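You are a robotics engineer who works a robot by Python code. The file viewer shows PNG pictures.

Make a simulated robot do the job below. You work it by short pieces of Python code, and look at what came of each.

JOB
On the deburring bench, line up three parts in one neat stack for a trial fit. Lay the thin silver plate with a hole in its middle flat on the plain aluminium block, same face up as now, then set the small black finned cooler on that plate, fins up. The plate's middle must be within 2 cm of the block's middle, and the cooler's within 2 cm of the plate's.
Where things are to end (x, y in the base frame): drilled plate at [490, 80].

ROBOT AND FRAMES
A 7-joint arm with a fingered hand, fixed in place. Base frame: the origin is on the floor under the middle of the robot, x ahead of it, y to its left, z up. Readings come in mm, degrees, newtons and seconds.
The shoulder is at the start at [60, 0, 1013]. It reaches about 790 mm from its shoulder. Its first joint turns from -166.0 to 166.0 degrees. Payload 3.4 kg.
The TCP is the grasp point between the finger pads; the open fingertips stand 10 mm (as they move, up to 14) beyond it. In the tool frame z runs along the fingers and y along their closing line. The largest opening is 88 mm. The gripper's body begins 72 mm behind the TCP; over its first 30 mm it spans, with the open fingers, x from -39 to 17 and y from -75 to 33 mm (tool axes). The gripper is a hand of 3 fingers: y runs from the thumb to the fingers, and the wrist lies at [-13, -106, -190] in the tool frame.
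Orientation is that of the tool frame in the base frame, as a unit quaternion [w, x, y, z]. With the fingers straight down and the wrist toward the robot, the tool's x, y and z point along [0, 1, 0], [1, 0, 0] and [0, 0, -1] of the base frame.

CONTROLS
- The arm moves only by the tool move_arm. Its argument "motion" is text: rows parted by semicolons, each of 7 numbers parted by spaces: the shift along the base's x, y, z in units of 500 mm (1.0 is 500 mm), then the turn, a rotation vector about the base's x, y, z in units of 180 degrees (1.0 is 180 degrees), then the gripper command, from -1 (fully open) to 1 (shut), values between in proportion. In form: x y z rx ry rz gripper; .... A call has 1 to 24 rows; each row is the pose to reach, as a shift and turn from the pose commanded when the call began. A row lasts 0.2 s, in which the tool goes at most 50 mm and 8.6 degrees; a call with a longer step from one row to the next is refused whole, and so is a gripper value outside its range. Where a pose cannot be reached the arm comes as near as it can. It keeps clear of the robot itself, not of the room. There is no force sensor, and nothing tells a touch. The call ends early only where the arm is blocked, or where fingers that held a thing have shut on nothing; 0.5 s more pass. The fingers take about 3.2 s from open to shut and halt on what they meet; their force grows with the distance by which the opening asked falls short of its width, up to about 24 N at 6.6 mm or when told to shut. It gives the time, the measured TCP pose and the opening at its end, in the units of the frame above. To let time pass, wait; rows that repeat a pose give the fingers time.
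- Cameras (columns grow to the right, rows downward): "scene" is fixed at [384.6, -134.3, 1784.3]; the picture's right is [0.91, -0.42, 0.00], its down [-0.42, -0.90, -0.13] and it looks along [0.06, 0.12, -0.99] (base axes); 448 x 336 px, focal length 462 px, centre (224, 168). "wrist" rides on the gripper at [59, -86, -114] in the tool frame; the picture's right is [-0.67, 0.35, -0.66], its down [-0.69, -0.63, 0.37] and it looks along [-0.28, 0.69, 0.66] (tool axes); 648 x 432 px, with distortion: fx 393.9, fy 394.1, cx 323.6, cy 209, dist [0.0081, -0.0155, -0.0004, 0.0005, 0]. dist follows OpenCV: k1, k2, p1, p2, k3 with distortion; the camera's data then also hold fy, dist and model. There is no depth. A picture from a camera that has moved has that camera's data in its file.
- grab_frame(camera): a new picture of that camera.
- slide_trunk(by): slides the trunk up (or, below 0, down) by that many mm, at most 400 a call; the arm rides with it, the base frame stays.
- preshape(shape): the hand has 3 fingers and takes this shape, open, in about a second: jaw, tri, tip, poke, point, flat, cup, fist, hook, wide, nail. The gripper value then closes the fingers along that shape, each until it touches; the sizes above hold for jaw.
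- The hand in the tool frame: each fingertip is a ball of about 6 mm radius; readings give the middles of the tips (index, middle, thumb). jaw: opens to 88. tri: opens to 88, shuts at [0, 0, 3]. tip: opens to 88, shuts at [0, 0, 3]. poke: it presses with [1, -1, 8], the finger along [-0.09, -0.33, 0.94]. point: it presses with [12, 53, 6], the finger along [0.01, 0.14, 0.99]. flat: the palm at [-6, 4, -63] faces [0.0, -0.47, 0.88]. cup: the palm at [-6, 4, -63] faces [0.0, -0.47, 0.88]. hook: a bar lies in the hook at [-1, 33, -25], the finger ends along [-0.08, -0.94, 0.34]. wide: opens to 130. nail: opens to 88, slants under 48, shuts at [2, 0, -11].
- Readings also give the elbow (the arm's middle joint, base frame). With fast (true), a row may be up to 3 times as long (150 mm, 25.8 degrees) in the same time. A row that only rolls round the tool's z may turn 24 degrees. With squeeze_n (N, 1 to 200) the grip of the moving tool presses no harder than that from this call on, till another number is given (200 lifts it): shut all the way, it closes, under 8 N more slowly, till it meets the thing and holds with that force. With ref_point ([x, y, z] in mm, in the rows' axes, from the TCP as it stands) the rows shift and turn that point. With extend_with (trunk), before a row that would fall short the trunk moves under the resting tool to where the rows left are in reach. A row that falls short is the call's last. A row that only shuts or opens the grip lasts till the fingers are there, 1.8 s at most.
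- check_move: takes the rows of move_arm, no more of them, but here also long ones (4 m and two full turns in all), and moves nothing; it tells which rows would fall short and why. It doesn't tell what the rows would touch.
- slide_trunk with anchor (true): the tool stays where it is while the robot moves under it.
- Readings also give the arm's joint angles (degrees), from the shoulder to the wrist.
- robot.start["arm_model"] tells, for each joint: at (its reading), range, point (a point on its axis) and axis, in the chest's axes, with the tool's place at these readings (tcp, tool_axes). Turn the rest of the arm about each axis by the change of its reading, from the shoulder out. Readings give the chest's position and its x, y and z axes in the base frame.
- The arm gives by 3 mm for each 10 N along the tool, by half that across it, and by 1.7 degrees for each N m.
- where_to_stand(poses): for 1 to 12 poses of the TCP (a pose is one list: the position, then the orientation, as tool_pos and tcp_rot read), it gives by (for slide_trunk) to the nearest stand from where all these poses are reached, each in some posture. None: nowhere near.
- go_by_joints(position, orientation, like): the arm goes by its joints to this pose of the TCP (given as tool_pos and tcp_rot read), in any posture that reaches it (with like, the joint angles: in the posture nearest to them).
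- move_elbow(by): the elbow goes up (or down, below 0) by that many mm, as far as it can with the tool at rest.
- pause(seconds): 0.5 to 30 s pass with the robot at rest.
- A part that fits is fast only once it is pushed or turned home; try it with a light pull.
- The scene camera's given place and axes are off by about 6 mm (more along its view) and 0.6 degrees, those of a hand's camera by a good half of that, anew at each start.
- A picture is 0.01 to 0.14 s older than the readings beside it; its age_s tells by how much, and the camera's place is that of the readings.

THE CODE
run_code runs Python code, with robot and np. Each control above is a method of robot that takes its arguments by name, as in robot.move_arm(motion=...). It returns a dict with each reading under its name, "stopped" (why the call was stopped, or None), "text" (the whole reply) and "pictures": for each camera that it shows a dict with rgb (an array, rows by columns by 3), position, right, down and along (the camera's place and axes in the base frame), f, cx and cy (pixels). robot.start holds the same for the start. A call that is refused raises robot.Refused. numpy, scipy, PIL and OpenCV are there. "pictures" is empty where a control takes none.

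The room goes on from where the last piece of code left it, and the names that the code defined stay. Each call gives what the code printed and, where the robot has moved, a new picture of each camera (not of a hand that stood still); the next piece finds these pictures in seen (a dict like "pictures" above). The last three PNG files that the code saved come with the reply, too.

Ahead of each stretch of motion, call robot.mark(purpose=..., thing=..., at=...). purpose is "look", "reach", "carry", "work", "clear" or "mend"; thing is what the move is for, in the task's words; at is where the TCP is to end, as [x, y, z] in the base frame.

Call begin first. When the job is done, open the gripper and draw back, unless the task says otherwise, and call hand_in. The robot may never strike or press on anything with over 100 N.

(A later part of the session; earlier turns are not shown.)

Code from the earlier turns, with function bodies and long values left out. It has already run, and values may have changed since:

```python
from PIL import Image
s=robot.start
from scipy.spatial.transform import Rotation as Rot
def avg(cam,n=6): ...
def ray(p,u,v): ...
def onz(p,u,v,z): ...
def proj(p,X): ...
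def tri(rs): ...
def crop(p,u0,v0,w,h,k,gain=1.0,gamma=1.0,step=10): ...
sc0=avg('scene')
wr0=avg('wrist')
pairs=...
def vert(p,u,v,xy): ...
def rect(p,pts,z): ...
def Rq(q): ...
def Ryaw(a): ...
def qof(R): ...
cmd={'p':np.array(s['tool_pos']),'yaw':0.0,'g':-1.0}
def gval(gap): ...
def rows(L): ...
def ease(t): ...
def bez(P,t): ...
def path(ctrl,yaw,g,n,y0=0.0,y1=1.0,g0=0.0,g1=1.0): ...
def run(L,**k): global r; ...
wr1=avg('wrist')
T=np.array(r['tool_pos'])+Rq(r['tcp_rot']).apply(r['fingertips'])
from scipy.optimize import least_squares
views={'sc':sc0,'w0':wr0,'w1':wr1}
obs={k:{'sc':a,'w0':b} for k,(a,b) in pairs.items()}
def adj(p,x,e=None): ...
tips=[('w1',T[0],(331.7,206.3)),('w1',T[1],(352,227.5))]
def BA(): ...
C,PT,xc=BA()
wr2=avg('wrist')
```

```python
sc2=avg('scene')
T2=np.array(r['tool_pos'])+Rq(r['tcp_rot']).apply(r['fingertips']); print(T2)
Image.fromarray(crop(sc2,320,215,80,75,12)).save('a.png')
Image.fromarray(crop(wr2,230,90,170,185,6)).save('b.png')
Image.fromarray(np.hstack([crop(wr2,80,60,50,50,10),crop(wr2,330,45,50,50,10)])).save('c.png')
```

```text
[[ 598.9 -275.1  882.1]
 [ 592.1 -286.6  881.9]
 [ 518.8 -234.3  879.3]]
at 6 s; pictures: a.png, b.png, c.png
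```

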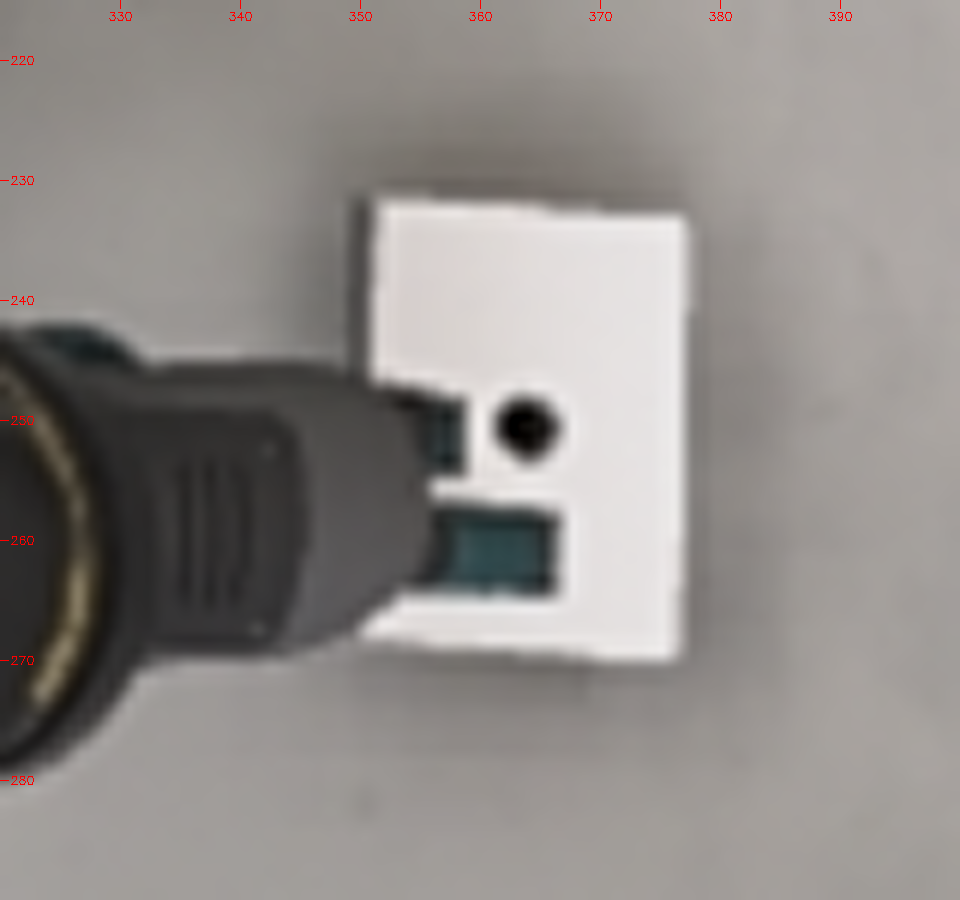

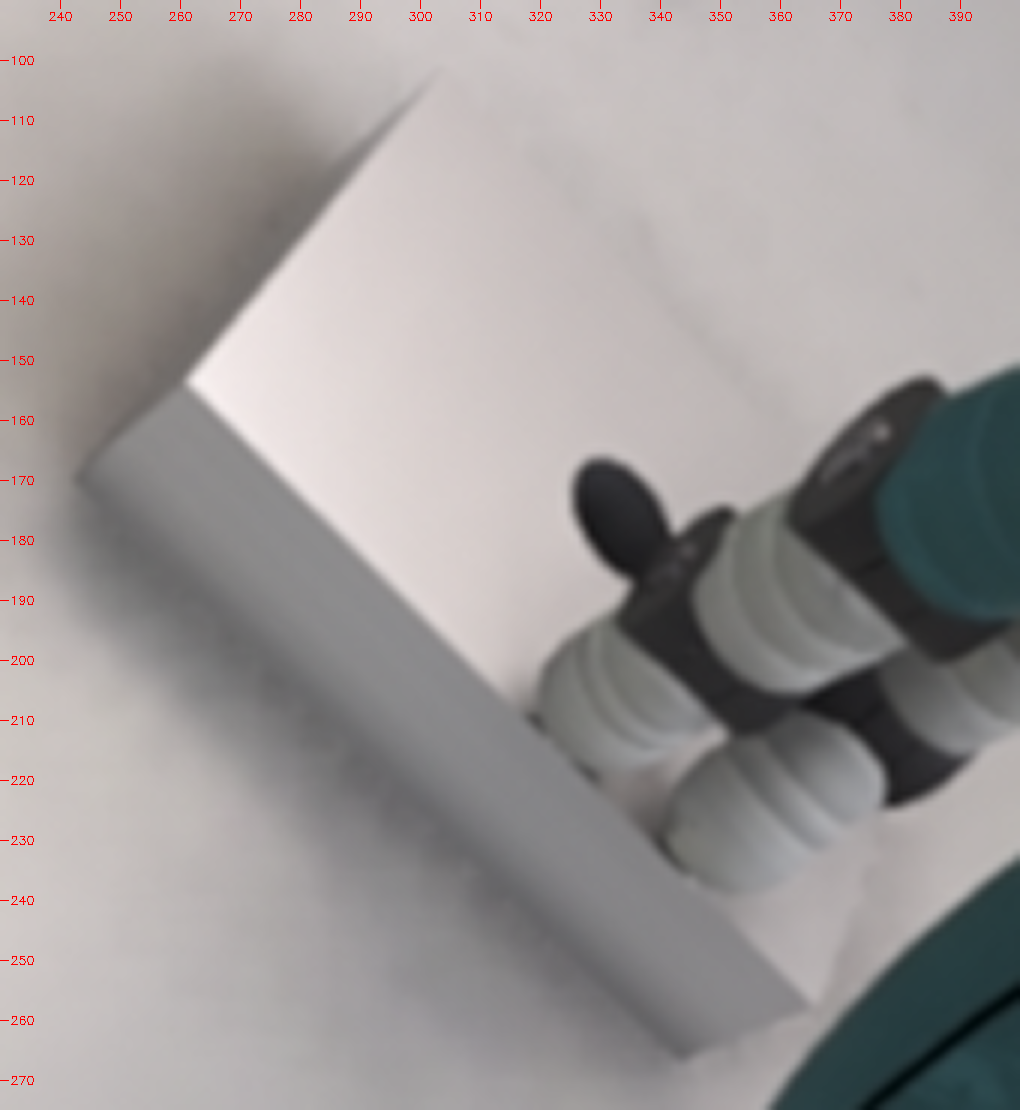

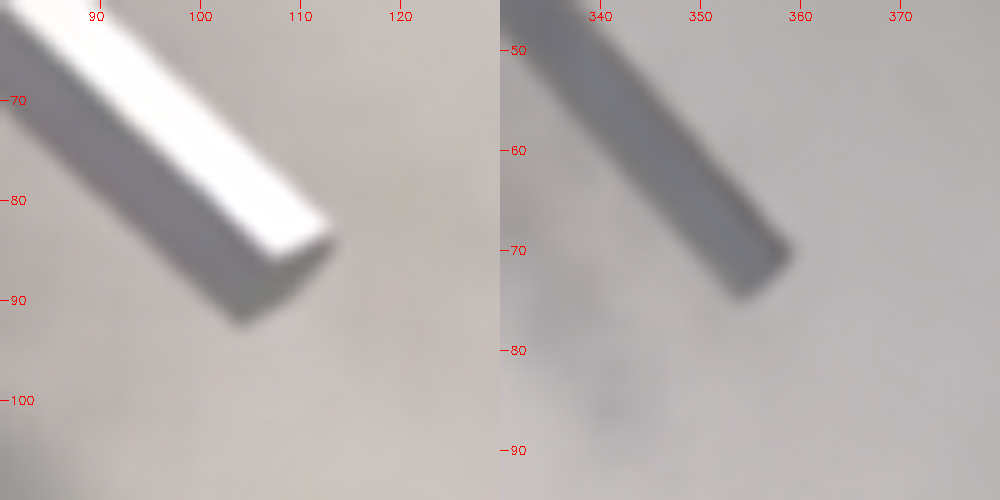

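```python
views['w2']=wr2
obs['ysd']['w2']=(109,88); obs['bsd']['w2']=(356.7,72.8)
obs['n_TL']={'sc':(351.2,231.5),'w2':(260.7,153.5)}
obs['n_TR']={'sc':(377.4,232.9),'w2':(303.5,101.7)}
obs['n_hole']={'sc':(363.8,250.7),'w2':(333.6,176.6)}
obs['n_BL']={'sc':(350,268.3),'w2':(365.7,257.7)}
tips+= [('w2',T2[0],(332.5,205.7)),('w2',T2[1],(353.3,226.3))]
C,PT,xc=BA()
print(vert(C['w2'],242.5,170,PT['n_TL'][:2]),vert(C['w2'],343.7,266.7,PT['n_BL'][:2]))
rect(C['sc'],[(351.2,231.5),(377.4,232.9),(376.6,270),(350,268.3)],PT['n_hole'][2])
for z in (876,878,880): print([onz(C['w2'],*obs[k]['w2'],z) for k in ('n_hole','n_TL','n_BL')])
print(robot.check_move(motion=rows([([558,-255,905],-28,-.7),([615,-278,900],-28,-.7),([615,-278,875],-28,-.7),([615,-278,950],-28,-.7),([490,80,950],-94.6,-.7),([490,80,904],-94.6,-.7)]))['text'])
```

```text
cost 5.624168848368617 [1.45, -1.45, 6.45, 0.19, 0.15, -0.19, 1.31, -0.79, -0.23, -0.06, -0.09, 0.12]
hole [ 558.9 -256.   879.5] [1.6 2.1 2.8]
pl_TL [ 554.7 -213.2  879.4] [1.6 1.8 2.7]
pl_TR [ 598.4 -238.6  879.2] [1.8 2.  2.7]
c_TL [ 504.9 -104.3  885.8] [1.7 1.7 2.5]
c_TR [ 561.2 -116.9  887.5] [1.8 1.8 2.5]
c_BR [ 550.  -164.3  887.2] [1.7 1.9 2.6]
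c_BL [ 492.7 -151.   887.6] [1.6 1.8 2.5]
b_TR [532.8 102.1 890.6] [2.3 1.8 2.6]
pl_BR [ 563.1 -298.5  880.1] [1.6 2.4 2.9]
ysd [ 617.8 -176.4  874.1] [1.9 1.8 2.4]
bsd [ 713.9 -309.5  876.3] [2.3 2.4 2.5]
n_TL [ 612.8 -235.7  880.2] [1.9 2.1 2.5]
n_TR [ 656.9 -260.2  879.8] [2.1 2.2 2.4]
n_hole [ 618.2 -278.6  879.9] [1.8 2.2 2.4]
n_BL [ 579.4 -297.   879.7] [1.6 2.3 2.4]
[ 612.6 -236.   864.9] [ 579.4 -297.   864.4]
[[ 612.6 -236.   879.9]
 [ 657.3 -259.6  879.9]
 [ 623.6 -321.2  879.9]
 [ 578.9 -297.1  879.9]] c [ 618.1 -278.5  879.9]
50.5 -27.9
70.3 -118.7
50.8 151.6
69.7 61.1
[array([ 621.7, -282.4,  876. ]), array([ 616.4, -238.3,  876. ]), array([ 581.5, -301.1,  876. ])]
[array([ 619.9, -280.4,  878. ]), array([ 614.7, -237. ,  878. ]), array([ 580.4, -298.9,  878. ])]
[array([ 618.1, -278.5,  880. ]), array([ 613. , -235.8,  880. ]), array([ 579.3, -296.6,  880. ])]
every row is in reach
fingertips at the last pose, as now bent (base frame): [[492.0, 35.0, 901.0], [478.0, 37.0, 902.0], [494.0, 125.0, 901.0]]
at 6 s; pictures: scene, wrist
```

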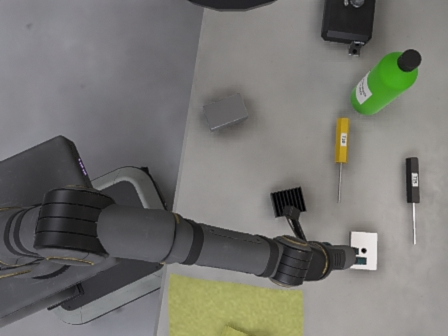

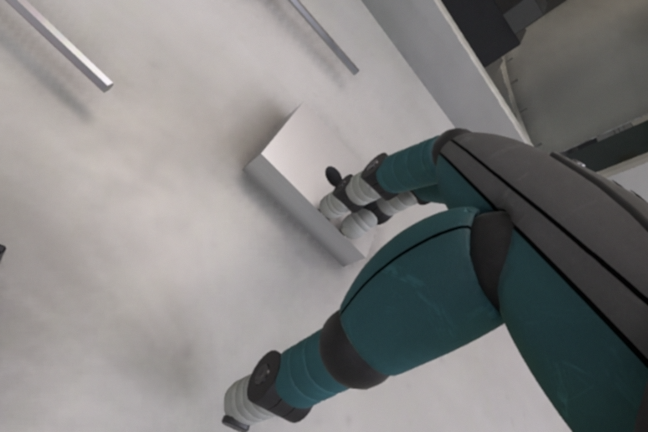

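```python
robot.mark(purpose='mend',thing='thin silver plate with a hole',at=[619.5,-280,906])
L=path([[558,-255.3,912],[556,-254.5,918],[600,-272,922],[619,-280,906]],-28.6,cmd['g'],9,y0=0.4)
for l in L: print(l[0])
run(L)
def look(P):
    p=avg('wrist',3); q=adj(p,xc[6:12]); return p,q,proj(q,P)
wr3,q3,uv=look([[620,-280.5,877.7],[614.9,-237.2,877.7],[580.5,-299,877.7]]); print(uv)
Image.fromarray(crop(wr3,150,190,200,200,5)).save('a.png')
```

```text
[ 558.  -255.3  880.4]
[ 558.  -255.3  888.8]
[ 559.4 -255.9  901.5]
[ 568.7 -259.6  913. ]
[ 583.9 -265.7  916.1]
[ 598.4 -271.5  914.8]
[ 609.9 -276.2  911.4]
[ 616.8 -279.1  907.7]
[ 619. -280.  906.]
time: 8.1
tool_pos: [619.2, -279.4, 905.5]
tcp_rot: [0.0, 0.86, 0.51, 0.0]
finger_gap: 77.0
shape: jaw
fingertips: [[4.1, 44.4, 2.9], [-8.1, 43.9, 3.0], [0.0, -45.4, 4.0]]
joint angles: [14.0, 49.3, -24.5, 61.8, 27.3, 36.0, -12.9]
elbow: [267.4, -67.4, 1159.2]
joints allow a turn about the tool's z of: [50.0, -40.0]
trunk travel left (down, up): [-486.0, 104.0]
chest position: [0.6, -0.1, 1013.0]
chest axes: [[1.0, 0.0, -0.0001], [0.0, 1.0, -0.0001], [0.0001, 0.0001, 1.0]]
[[266.4 298.7]
 [165.9 292.9]
 [298.9 400.3]]
at 8 s; pictures: scene, wrist, a.png
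```

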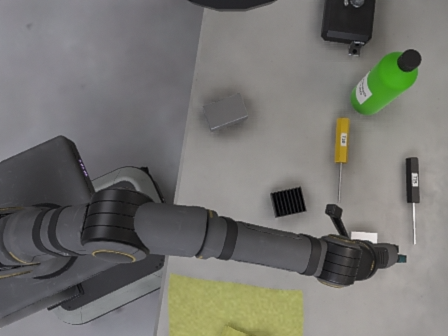

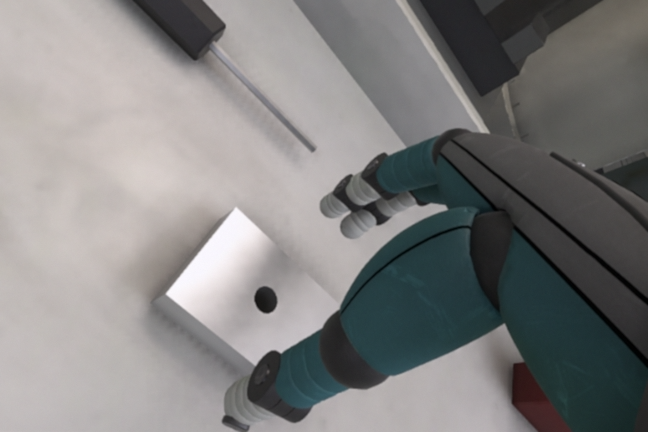

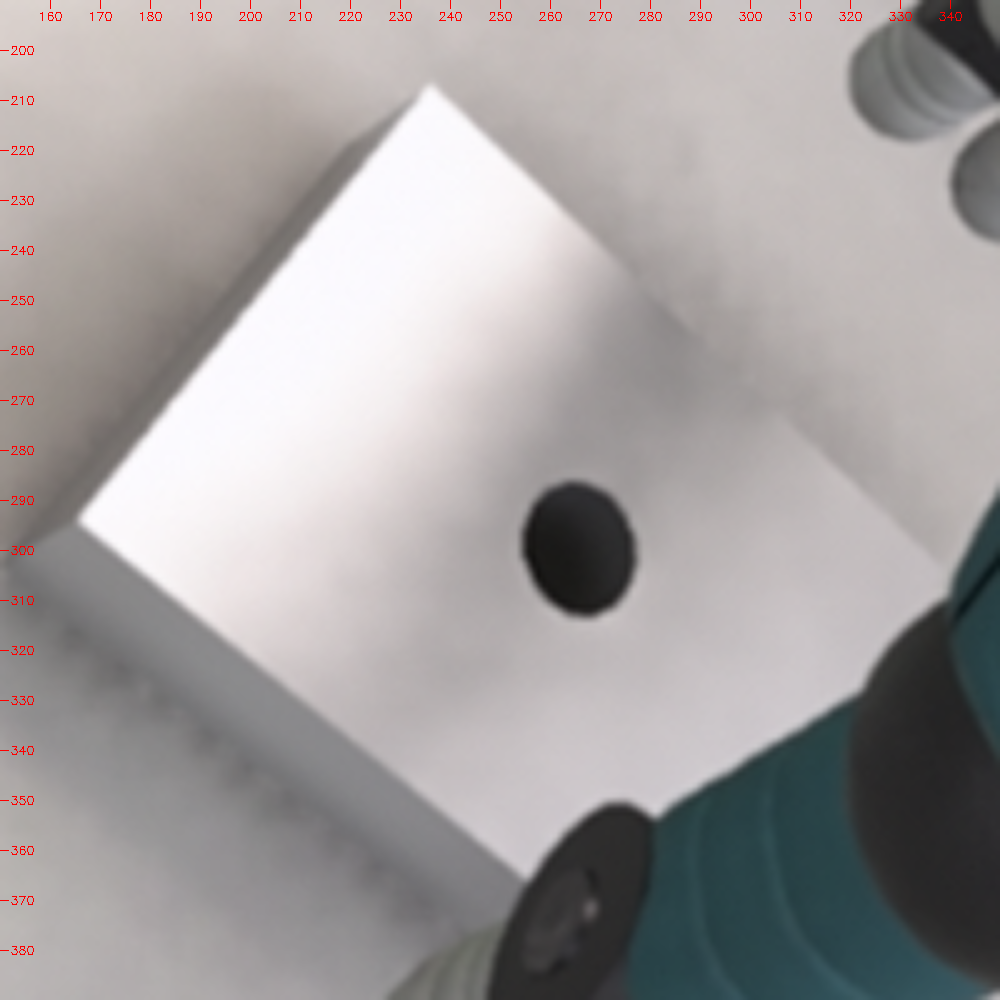

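```python
robot.mark(purpose='reach',thing='thin silver plate with a hole',at=[620,-280,874])
run(path([[620,-280,874.5]],-28.6,cmd['g'],4))
wr4,q4,uv=look([[619.7,-280.5,877.7]]); u,v=uv[0].astype(int); d=wr4['rgb'][v-3:v+4,u-3:u+4].mean(); print(uv,d)
if d<70 and r['tool_pos'][2]<876.5:
    run([(cmd['p'],cmd['yaw'],1.0)])
wr5=avg('wrist',3)
Image.fromarray(np.hstack([crop(wr4,180,150,220,282,3,step=20),crop(wr5,180,150,220,282,3,step=20)])).save('a.png')
```

```text
time: 9.5
tool_pos: [620.0, -281.4, 875.1]
tcp_rot: [0.001, 0.86, 0.51, 0.001]
finger_gap: 77.0
shape: jaw
fingertips: [[4.1, 44.4, 2.9], [-8.1, 43.9, 3.0], [0.0, -45.4, 4.0]]
joint angles: [14.8, 51.7, -22.8, 63.3, 28.2, 31.9, -14.1]
elbow: [273.6, -70.3, 1147.2]
joints allow a turn about the tool's z of: [60.0, -50.0]
trunk travel left (down, up): [-486.0, 104.0]
chest position: [0.6, -0.1, 1013.0]
chest axes: [[1.0, 0.0, -0.0001], [0.0, 1.0, -0.0001], [0.0001, 0.0001, 1.0]]
[[310.5 281.9]] 37.564625850340136
time: 11.6
tool_pos: [620.1, -281.4, 874.8]
tcp_rot: [0.0, 0.86, 0.51, 0.0]
finger_gap: 40.0
shape: jaw
fingertips: [[4.1, 26.7, 3.2], [-9.3, 26.3, 2.9], [-0.3, -30.8, 3.9]]
joint angles: [14.8, 51.8, -22.8, 63.2, 28.2, 32.0, -14.1]
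elbow: [272.7, -72.6, 1149.1]
joints allow a turn about the tool's z of: [60.0, -50.0]
trunk travel left (down, up): [-486.0, 104.0]
chest position: [0.6, -0.1, 1013.0]
chest axes: [[1.0, 0.0, -0.0001], [0.0, 1.0, -0.0001], [0.0001, 0.0001, 1.0]]
at 12 s; pictures: scene, wrist, a.png
```

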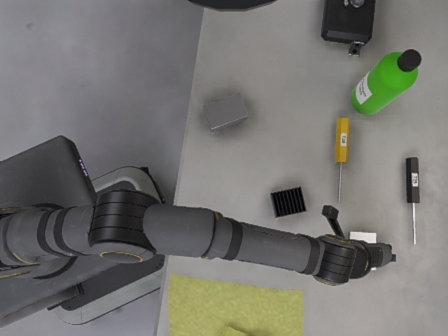

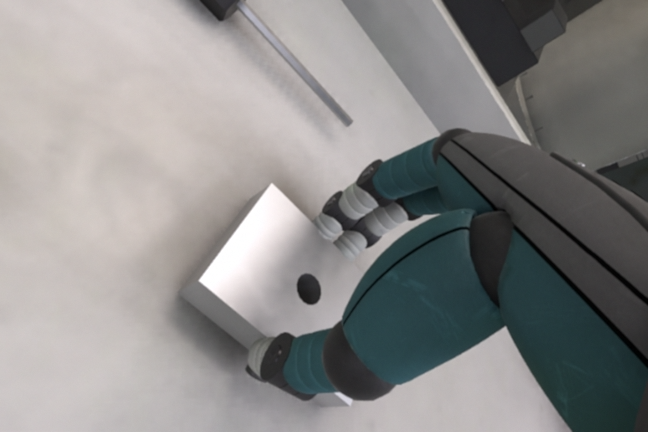

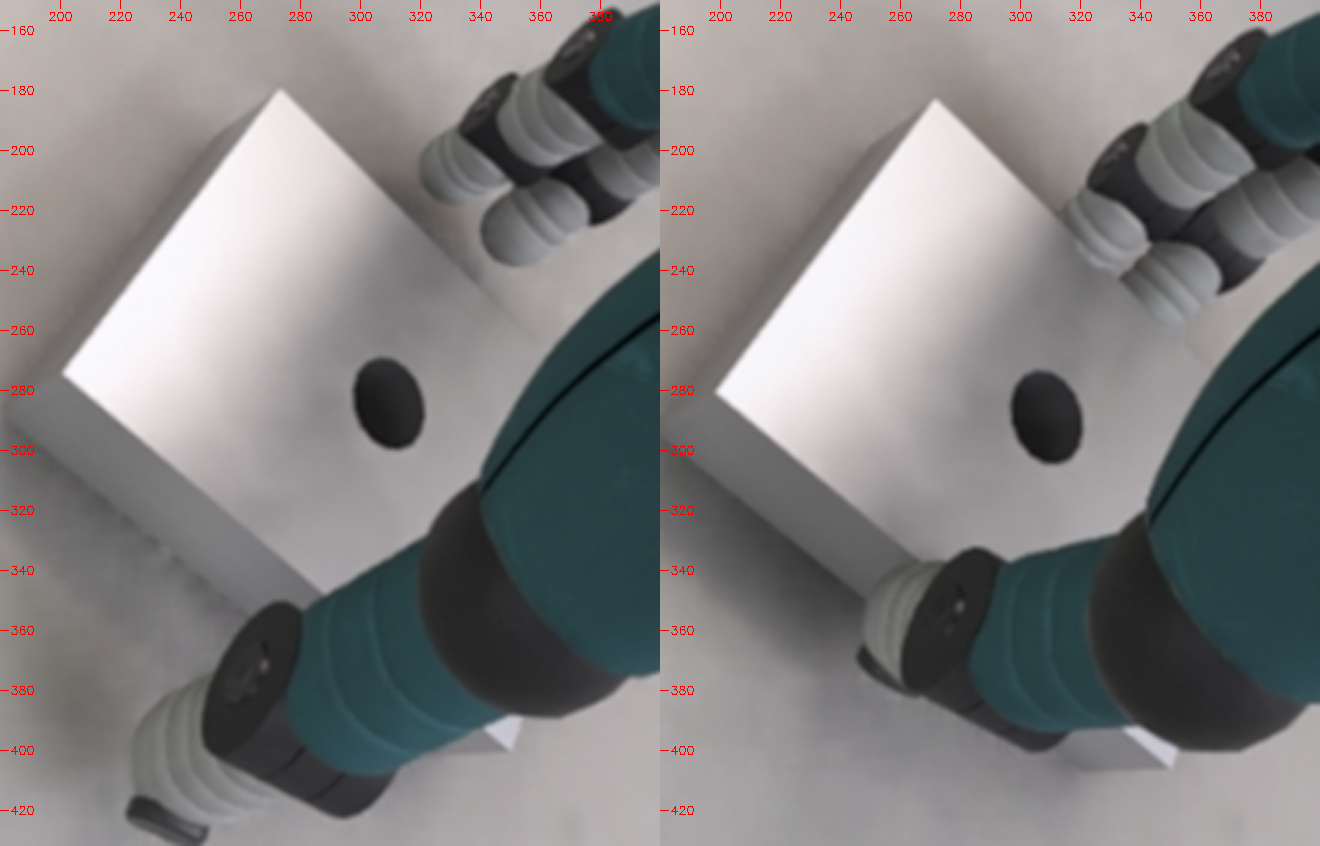

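```python
q5=adj(wr5,xc[6:12]); Rt=Rq(r['tcp_rot']); pt=np.array(r['tool_pos'])
Pin=np.array([Rt.inv().apply(onz(q5,*a,878)-pt) for a in [(309,289),(198.3,280.3),(271.7,182.7)]]); print(Pin)
e=Pin[2]-Pin[1]; print('skew',np.degrees(np.arctan2(e[0],e[1])),np.linalg.norm(e))
for z in range(1140,1300,20):
    P=np.array([onz(C['sc'],*q,z) for q in [(187,0),(232,12.3),(277,0)]])[:,:2]
    A=2*(P[1:]-P[0]); b=(P[1:]**2).sum(1)-(P[0]**2).sum(); c=np.linalg.solve(A,b); R=np.linalg.norm(P[0]-c)
    a=np.linspace(0,6.28,100); X=np.c_[c[0]+R*np.cos(a),c[1]+R*np.sin(a),np.full(100,z)]
    uv=proj(C['w0'],X); print(z,c,round(R),((uv[:,0]<648)&(uv[:,1]>0)).sum())
am=s['arm_model']
def fk(j,chest):
    pts=np.array(am['point']+[am['tcp']],float); ax=np.array(am['axis'],float)
    for i in range(7):
        R=Rot.from_rotvec(ax[i]/np.linalg.norm(ax[i])*np.radians(j[i]-am['at'][i])); o=pts[i].copy()
        pts[i+1:]=o+R.apply(pts[i+1:]-o)
        if i<6: ax[i+1:]=R.apply(ax[i+1:])
    return pts+chest
print(fk(r['joint angles'],np.array(r['chest position'])))
```

```text
[[  0.   -4.   -3.2]
 [ 35.7 -29.4  -3.2]
 [ 35.7  21.6  -3.2]]
skew -0.05183161838556917 51.04269957765137
1140 [585.  263.2] 124 36
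1160 [578.8 250.8] 120 36
1180 [572.6 238.3] 116 6
1200 [566.4 225.9] 112 0
1220 [560.2 213.5] 108 0
1240 [554.  201.1] 104 0
1260 [547.8 188.7] 101 0
1280 [541.5 176.3] 97 14
[[  61.2   -0.8  859.8]
 [  61.3   -0.9 1013.3]
 [ 120.7  -16.7 1061.5]
 [ 274.8  -71.2 1149.3]
 [ 365.2 -124.4 1142.7]
 [ 522.8 -241.5 1064.8]
 [ 559.7 -261.7 1008.8]
 [ 621.7 -281.1  874.9]]
at 12 s; pictures: none, as the robot has not moved
```

```python
robot.mark(purpose='carry',thing='thin silver plate with a hole',at=[490.5,77.5,904])
L=path([[620,-280,950],[620,-280,975],[550,-90,955],[490.5,77.5,950],[490.5,77.5,926]],-94.8,1.0,22,y0=0.18,y1=0.92)
print(np.array([list(l[0])+[l[1]] for l in L]))
run(L)
wr6=avg('wrist',4); sc6=avg('scene',4)
Image.fromarray(crop(wr6,120,150,280,282,4,step=20)).save('a.png')
Image.fromarray(crop(sc6,185,70,80,80,10)).save('b.png')
```

```text
[[ 620.  -280.   876.7  -28.6]
 [ 620.  -280.   883.4  -28.6]
 [ 619.9 -279.7  894.2  -28.6]
 [ 619.2 -278.   909.1  -28.6]
 [ 616.8 -271.3  926.2  -29.3]
 [ 611.1 -255.6  940.3  -31.1]
 [ 603.  -233.6  948.7  -34.1]
 [ 593.8 -208.3  953.3  -38.2]
 [ 583.8 -180.9  955.5  -43.1]
 [ 573.4 -152.3  956.3  -48.7]
 [ 562.8 -123.1  955.9  -54.7]
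 [ 552.2  -93.9  954.8  -61.1]
 [ 541.8  -65.3  953.2  -67.4]
 [ 531.9  -37.9  951.1  -73.6]
 [ 522.7  -12.2  948.7  -79.3]
 [ 514.3   11.1  946.   -84.3]
 [ 506.9   31.7  943.   -88.5]
 [ 500.7   49.   939.8  -91.8]
 [ 495.8   62.7  936.3  -93.9]
 [ 492.4   72.2  932.3  -94.8]
 [ 490.7   77.   928.1  -94.8]
 [ 490.5   77.5  926.   -94.8]]
time: 17.3
tool_pos: [491.3, 75.3, 926.1]
tcp_rot: [-0.001, 0.999, -0.039, -0.001]
finger_gap: 39.2
shape: jaw
fingertips: [[4.8, 26.9, 2.0], [-9.3, 26.3, 2.9], [-0.3, -30.8, 3.9]]
joint angles: [-64.9, 51.3, -66.4, 82.5, 9.7, 79.9, 98.3]
elbow: [177.6, 177.1, 1166.9]
joints allow a turn about the tool's z of: [50.0, -90.0]
trunk travel left (down, up): [-486.0, 104.0]
chest position: [0.3, 1.6, 1011.1]
chest axes: [[1.0, 0.0, 0.0001], [0.0, 1.0, -0.001], [-0.0001, 0.001, 1.0]]
at 17 s; pictures: scene, wrist, a.png, b.png
```

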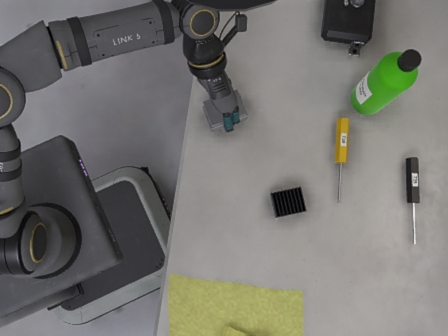

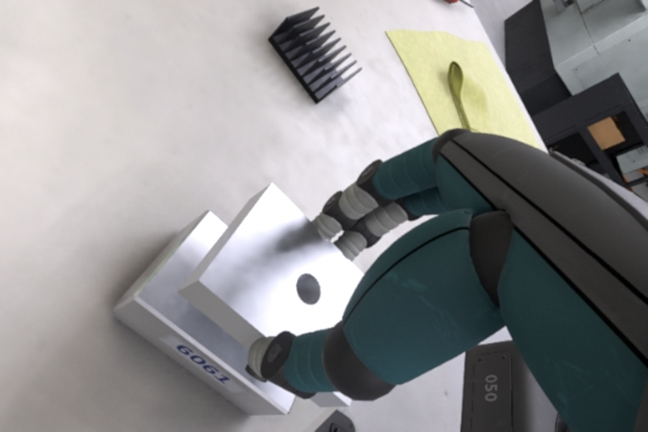

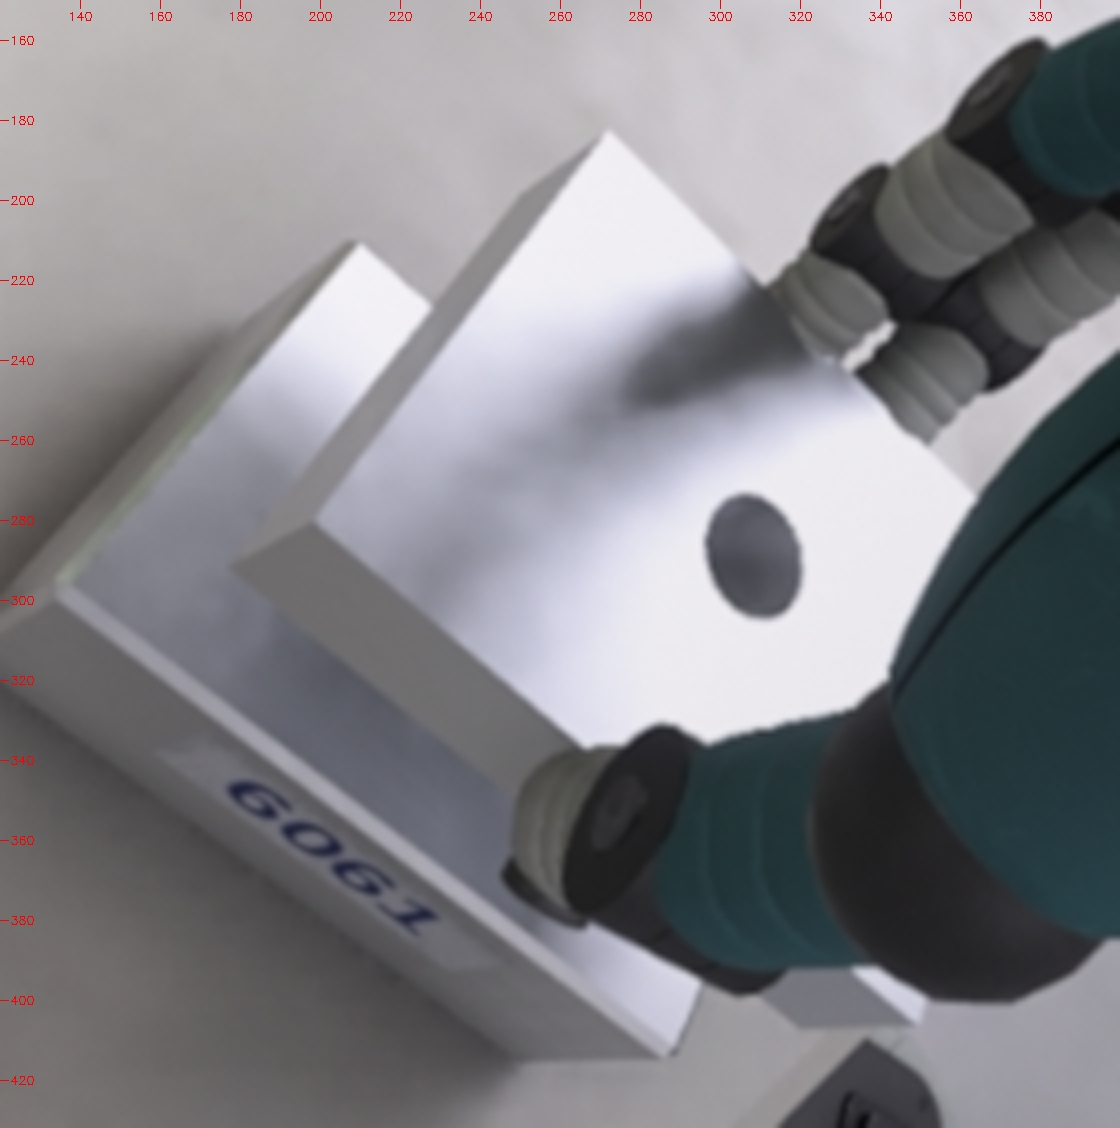

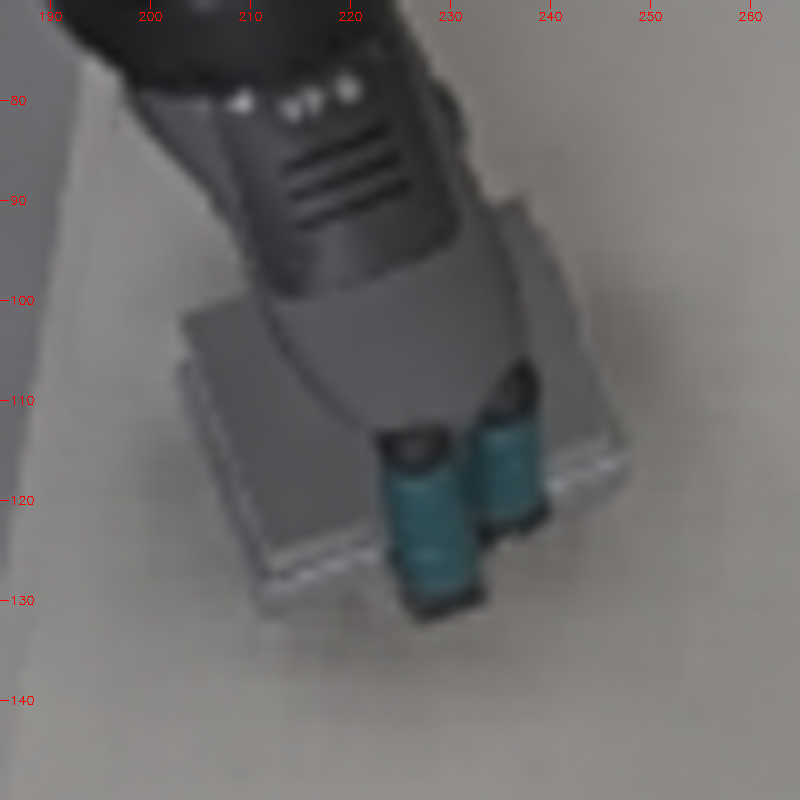

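```python
q6=adj(wr6,xc[6:12])
for z in (888,890,892,894):
    P=np.array([onz(q6,*a,z) for a in [(210,210.5),(138,295.5),(287.5,409.5)]]); print(z,P,(P[0]+P[2])/2,np.linalg.norm(P[0]-P[1]),np.linalg.norm(P[2]-P[1]),np.degrees(np.arctan2(*(P[1]-P[2])[[1,0]])))
for zb in (861,863,865):
    B=onz(q6,248,415,zb); A=onz(q6,113,314,zb); print(A,B,np.linalg.norm(A-B),vert(q6,286,414.3,B[:2]),vert(q6,133.5,299,A[:2]))
pt=np.array(r['tool_pos']); Rt=Rq(r['tcp_rot']); print(pt+Rt.apply(Pin)); print(vert(q6,177.5,291.5,(pt+Rt.apply(Pin))[1,:2]))
Image.fromarray(crop(wr6,255,0,120,115,9)).save('a.png')
Image.fromarray(crop(wr6,100,270,70,70,10)).save('b.png')
print([onz(C['sc'],*a,929.3) for a in [(203,101.5),(237,89.3),(212,125.7)]])
```

```text
888 [[532.   52.3 888. ]
 [535.4 101.4 888. ]
 [456.5 107.1 888. ]] [494.2  79.7 888. ] 49.1989420703211 79.2021381497107 -4.162537293462728
890 [[532.3  53.6 890. ]
 [535.7 102.1 890. ]
 [457.8 107.7 890. ]] [495.   80.7 890. ] 48.55665517666986 78.16816276036175 -4.162537293462732
892 [[532.6  55.  892. ]
 [536.  102.8 892. ]
 [459.1 108.4 892. ]] [495.9  81.7 892. ] 47.9143682830186 77.13418737101281 -4.162537293462725
894 [[533.   56.4 894. ]
 [536.3 103.5 894. ]
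 [460.4 109.  894. ]] [496.7  82.7 894. ] 47.27208138936734 76.10021198166386 -4.162537293462728
[535.3 103.3 861. ] [458.5 109.8 861. ] 77.08170237753627 [458.4 110.  891. ] [535.9 103.  887.3]
[535.5 103.9 863. ] [459.6 110.3 863. ] 76.22618612848215 [459.5 110.5 892.7] [536.2 103.6 889.1]
[535.8 104.5 865. ] [460.7 110.8 865. ] 75.37066987942808 [460.6 111.  894.3] [536.4 104.2 890.8]
[[491.7  79.2 929.3]
 [529.2 101.8 929.3]
 [525.2  51.  929.2]]
[529.2 101.8 911.8]
[array([456. , 105.1, 929.3]), array([524.6,  99.8, 929.3]), array([452. ,  55.4, 929.3])]
at 17 s; pictures: a.png, b.png
```

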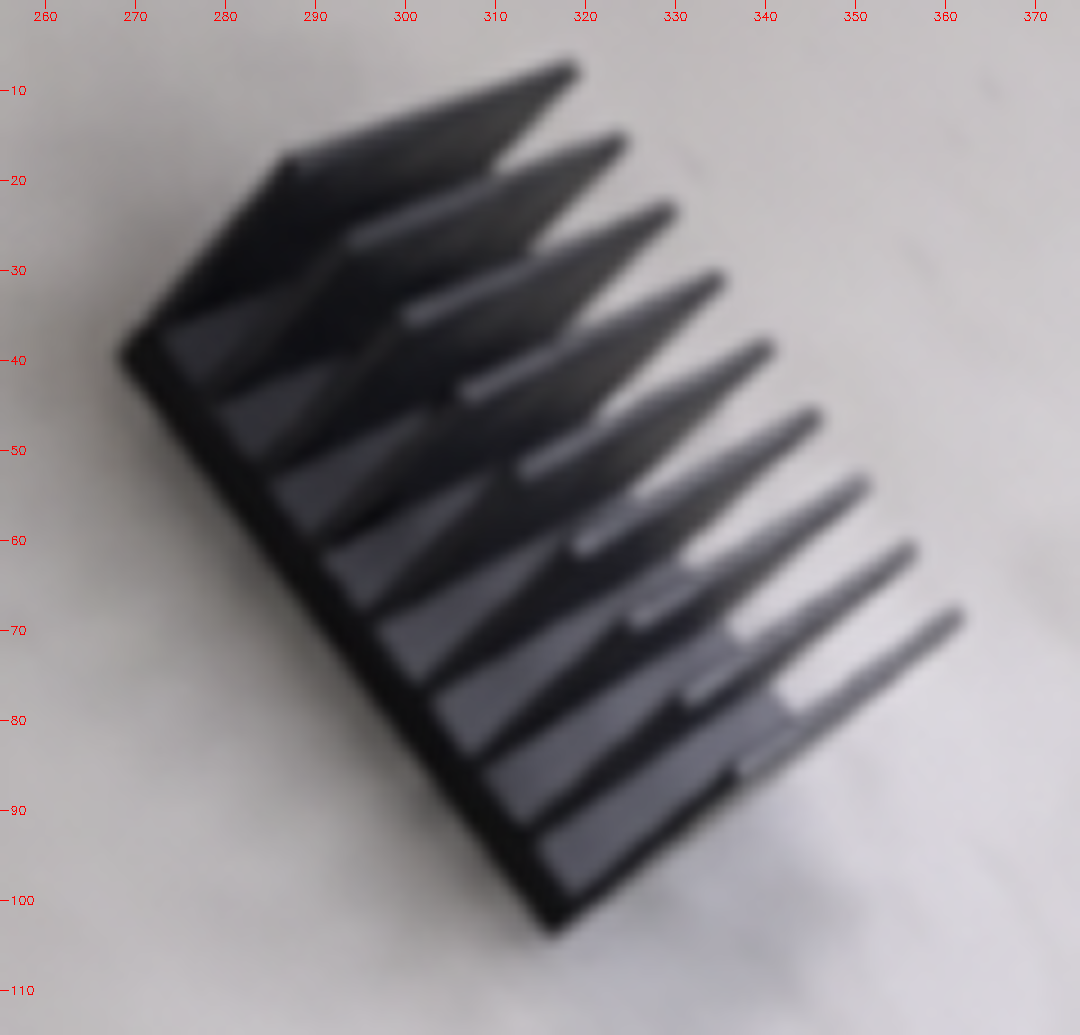

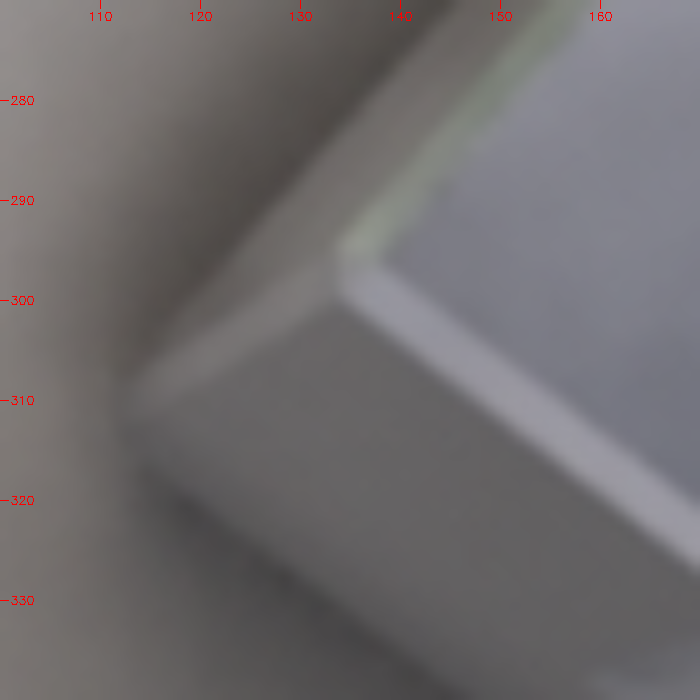

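```python
robot.mark(purpose='carry',thing='thin silver plate with a hole',at=[493.5,79.5,903])
run(path([[493.5,79.5,916],[493.5,79.5,903]],-94.5,1.0,5))
wr7=avg('wrist',4)
Image.fromarray(crop(wr7,120,150,280,282,4,step=20)).save('a.png')
```

```text
time: 18.7
tool_pos: [494.0, 78.0, 904.2]
tcp_rot: [-0.001, 0.999, -0.039, -0.001]
finger_gap: 39.2
shape: jaw
fingertips: [[4.8, 26.9, 2.0], [-9.3, 26.3, 2.9], [-0.3, -30.8, 3.9]]
joint angles: [-63.8, 53.6, -64.6, 82.5, 11.0, 78.0, 99.4]
elbow: [185.5, 182.1, 1153.1]
joints allow a turn about the tool's z of: [70.0, -90.0]
trunk travel left (down, up): [-486.0, 104.0]
chest position: [-0.0, 1.7, 1011.3]
chest axes: [[1.0, 0.0, 0.0004], [0.0, 1.0, -0.0011], [-0.0004, 0.0011, 1.0]]
at 19 s; pictures: scene, wrist, a.png
```

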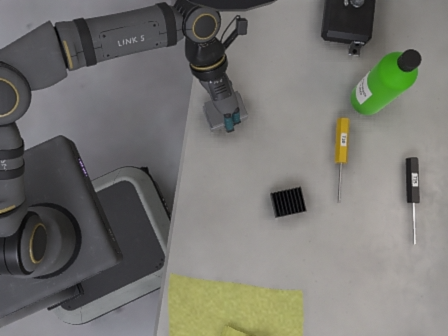

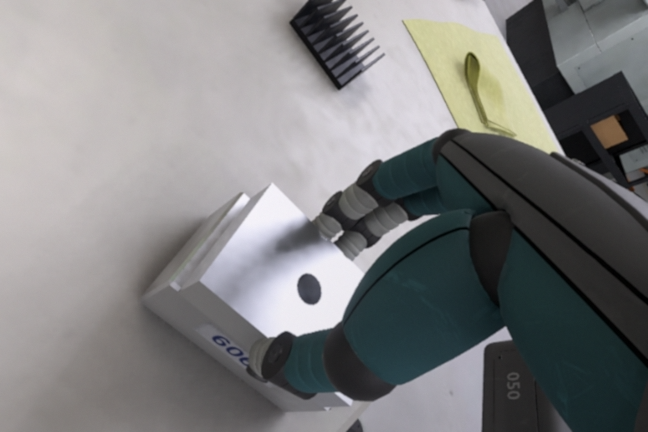

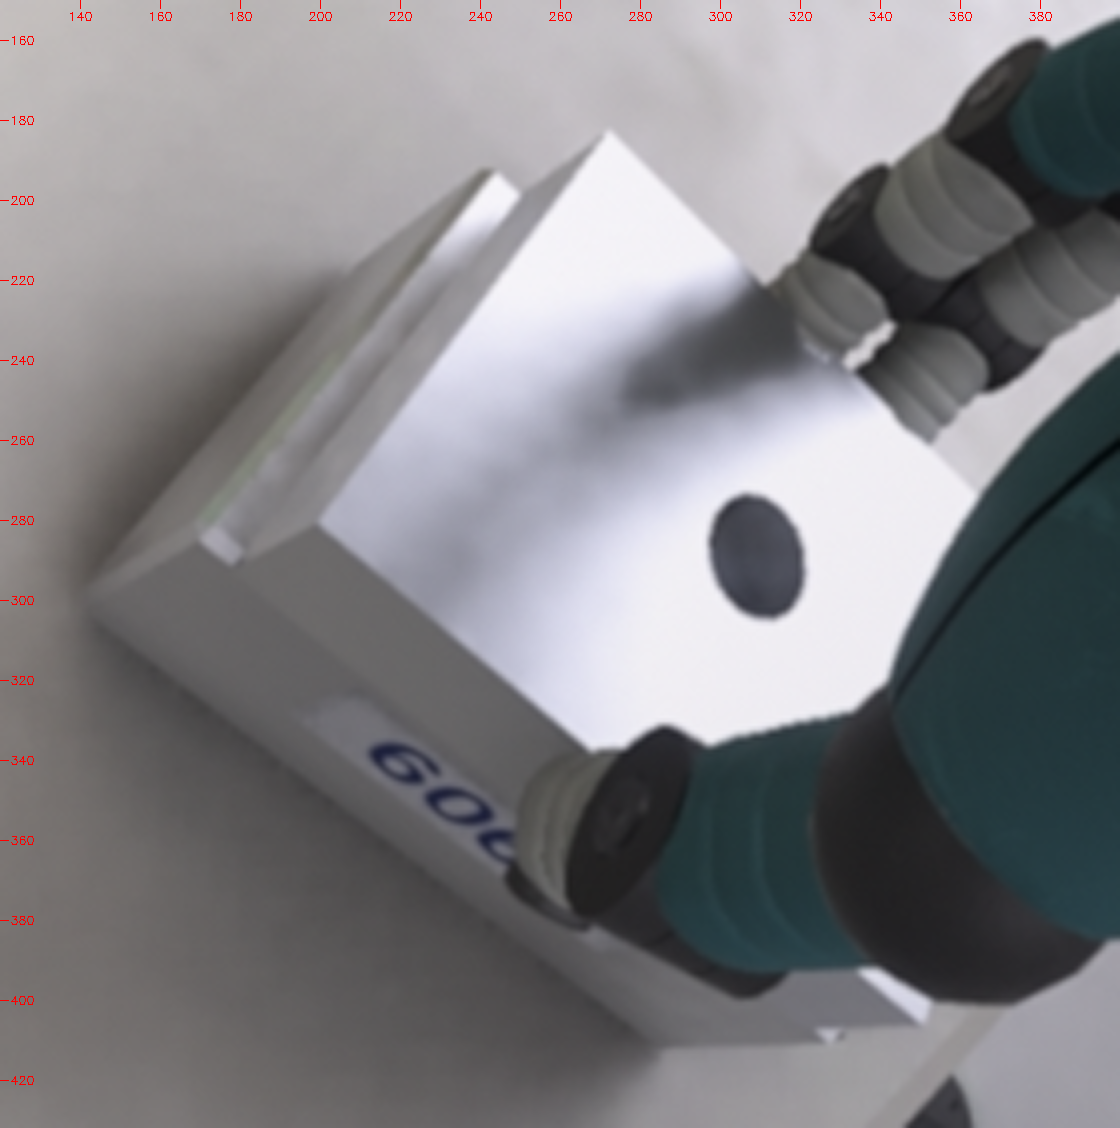

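```python
rect(q6,[(337,87),(286.5,17),(319,6.5),(362.5,69)],887)
robot.mark(purpose='clear',thing='thin silver plate with a hole',at=[493.5,79.5,935])
run([(cmd['p'],cmd['yaw'],gval(68))])
if r['finger_gap']>60:
    robot.mark(purpose='reach',thing='small black finned cooler',at=[528,-135,877])
    L=path([[493.5,79.5,965],[493.5,79.5,970],[528,-135,985],[528,-135,925]],-12.6,gval(85),17,y0=0.24,y1=1.0,g0=0.0,g1=0.6)
    # keep the turn under the row limit
    ys=np.r_[cmd['yaw'],[l[1] for l in L]]; 
    w=np.array([0,0,0,0,.3,.7,1,1,1,1,1,1,1,1,.7,.35,.1]); yy=cmd['yaw']+(-12.6-cmd['yaw'])*np.cumsum(w)/w.sum()
    L=[(l[0],y,l[2]) for l,y in zip(L,yy)]
    print(np.array([list(l[0])+[l[1]] for l in L]))
    run(L)
    wr8=avg('wrist',4); sc8=avg('scene',4)
    Image.fromarray(crop(wr8,110,170,250,250,4,gamma=0.6,step=20)).save('a.png')
    Image.fromarray(crop(sc8,185,70,80,80,10)).save('b.png')
```

```text
[[ 508.2 -103.9  887. ]
 [ 566.8 -118.1  887. ]
 [ 555.  -168.   887. ]
 [ 496.6 -153.3  887. ]] c [ 531.7 -135.8  887. ]
60.3 -13.7
51.2 -103.3
60.2 165.9
50.7 76.8
time: 19.9
tool_pos: [493.6, 80.3, 904.2]
tcp_rot: [-0.001, 0.999, -0.039, -0.001]
finger_gap: 69.8
shape: jaw
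fingertips: [[4.8, 40.5, 3.4], [-9.8, 40.3, 3.1], [-0.4, -41.4, 2.7]]
joint angles: [-64.0, 53.6, -64.5, 82.7, 11.0, 77.9, 99.5]
elbow: [182.9, 183.6, 1155.8]
joints allow a turn about the tool's z of: [70.0, -90.0]
trunk travel left (down, up): [-486.0, 104.0]
chest position: [0.2, 1.7, 1011.1]
chest axes: [[1.0, 0.0, 0.0002], [0.0, 1.0, -0.001], [-0.0002, 0.001, 1.0]]
[[ 493.5   79.5  905.3  -94.5]
 [ 493.5   79.4  912.2  -94.5]
 [ 493.6   78.8  923.4  -94.5]
 [ 494.2   75.1  938.1  -94.5]
 [ 496.2   63.   951.7  -92.1]
 [ 499.3   43.6  960.1  -86.4]
 [ 502.9   20.8  964.6  -78.4]
 [ 506.9   -3.6  966.6  -70.3]
 [ 510.9  -28.5  966.8  -62.2]
 [ 514.8  -52.9  965.3  -54.2]
 [ 518.5  -75.9  962.1  -46.1]
 [ 521.8  -96.5  957.4  -38. ]
 [ 524.6 -113.7  950.9  -29.9]
 [ 526.6 -126.3  942.7  -21.9]
 [ 527.7 -133.   933.9  -16.2]
 [ 528.  -134.9  927.3  -13.4]
 [ 528.  -135.   925.   -12.6]]
time: 24.2
tool_pos: [529.4, -135.9, 926.8]
tcp_rot: [0.0, 0.779, 0.626, 0.001]
finger_gap: 83.6
shape: jaw
fingertips: [[5.0, 47.4, 3.0], [-8.6, 47.6, 3.1], [-0.1, -48.8, 2.1]]
joint angles: [-3.5, 17.2, -25.7, 106.7, 29.9, 23.1, -30.2]
elbow: [166.9, -7.5, 1251.5]
joints allow a turn about the tool's z of: [130.0, -120.0]
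trunk travel left (down, up): [-486.0, 104.0]
chest position: [-1.1, -0.0, 1012.4]
chest axes: [[1.0, 0.0, 0.0002], [0.0, 1.0, -0.0004], [-0.0002, 0.0004, 1.0]]
at 24 s; pictures: scene, wrist, a.png, b.png
```

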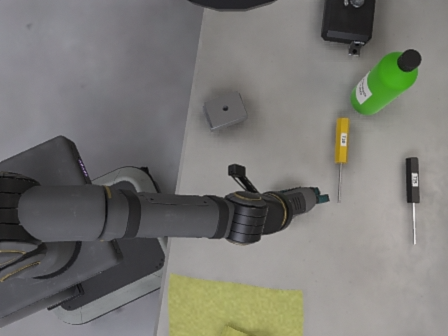

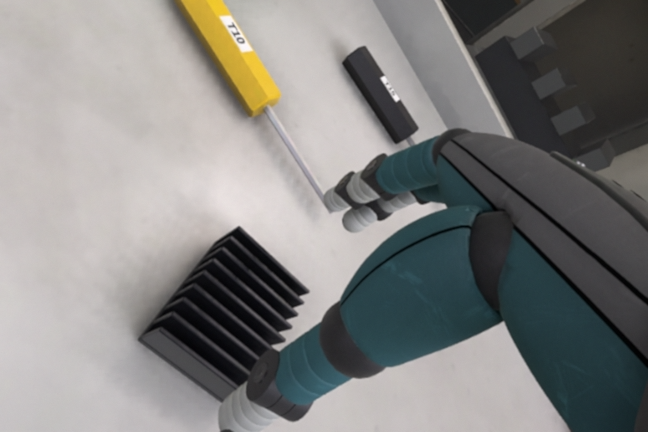

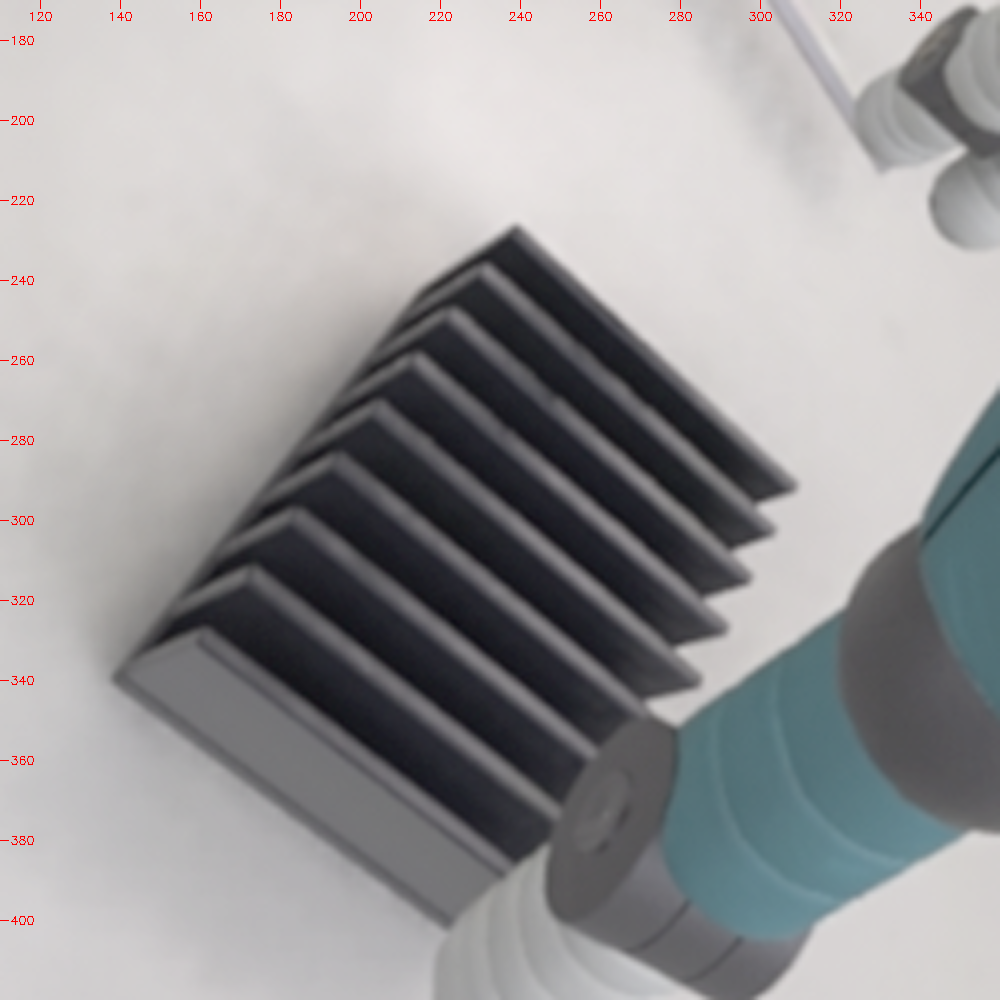

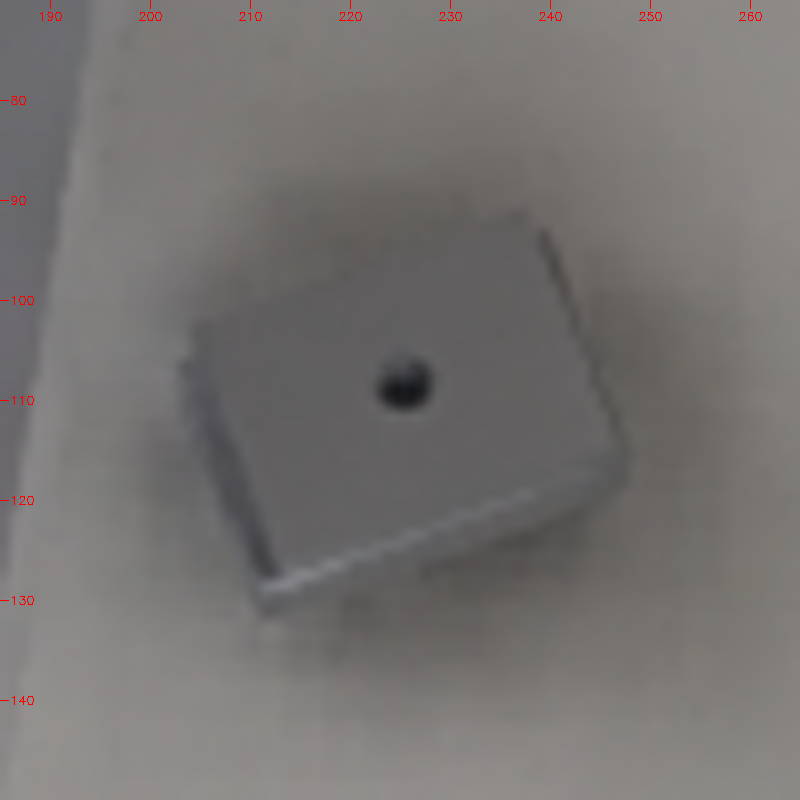

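```python
q8=adj(wr8,xc[6:12])
for z in (885,887,889):
    P=np.array([onz(q8,*a,z) for a in [(159.5,329.3),(239.3,225.5),(309.7,291.3)]]); print(z,(P[0]+P[2])/2,np.linalg.norm(P[0]-P[1]),np.linalg.norm(P[2]-P[1]),np.degrees(np.arctan2(*(P[1]-P[0])[[1,0]])),np.degrees(np.arctan2(*(P[1]-P[2])[[1,0]])),vert(q8,137.5,340,P[0,:2]))
print('plate',onz(C['sc'],225.5,108.1,907))
```

```text
885 [ 528.  -135.1  885. ] 60.48303898763692 50.56052976475104 -13.01561236064524 76.72777047426989 [ 504.1 -103.9  860. ]
887 [ 527.1 -134.2  887. ] 59.71108048058397 49.91521445443771 -13.015612360645239 76.72777047427006 [ 503.5 -103.4  862.4]
889 [ 526.2 -133.2  889. ] 58.93912197353116 49.269899144124416 -13.015612360645251 76.72777047427013 [ 503.  -102.8  864.7]
plate [492.   81.1 907. ]
at 24 s; pictures: none, as the robot has not moved
```

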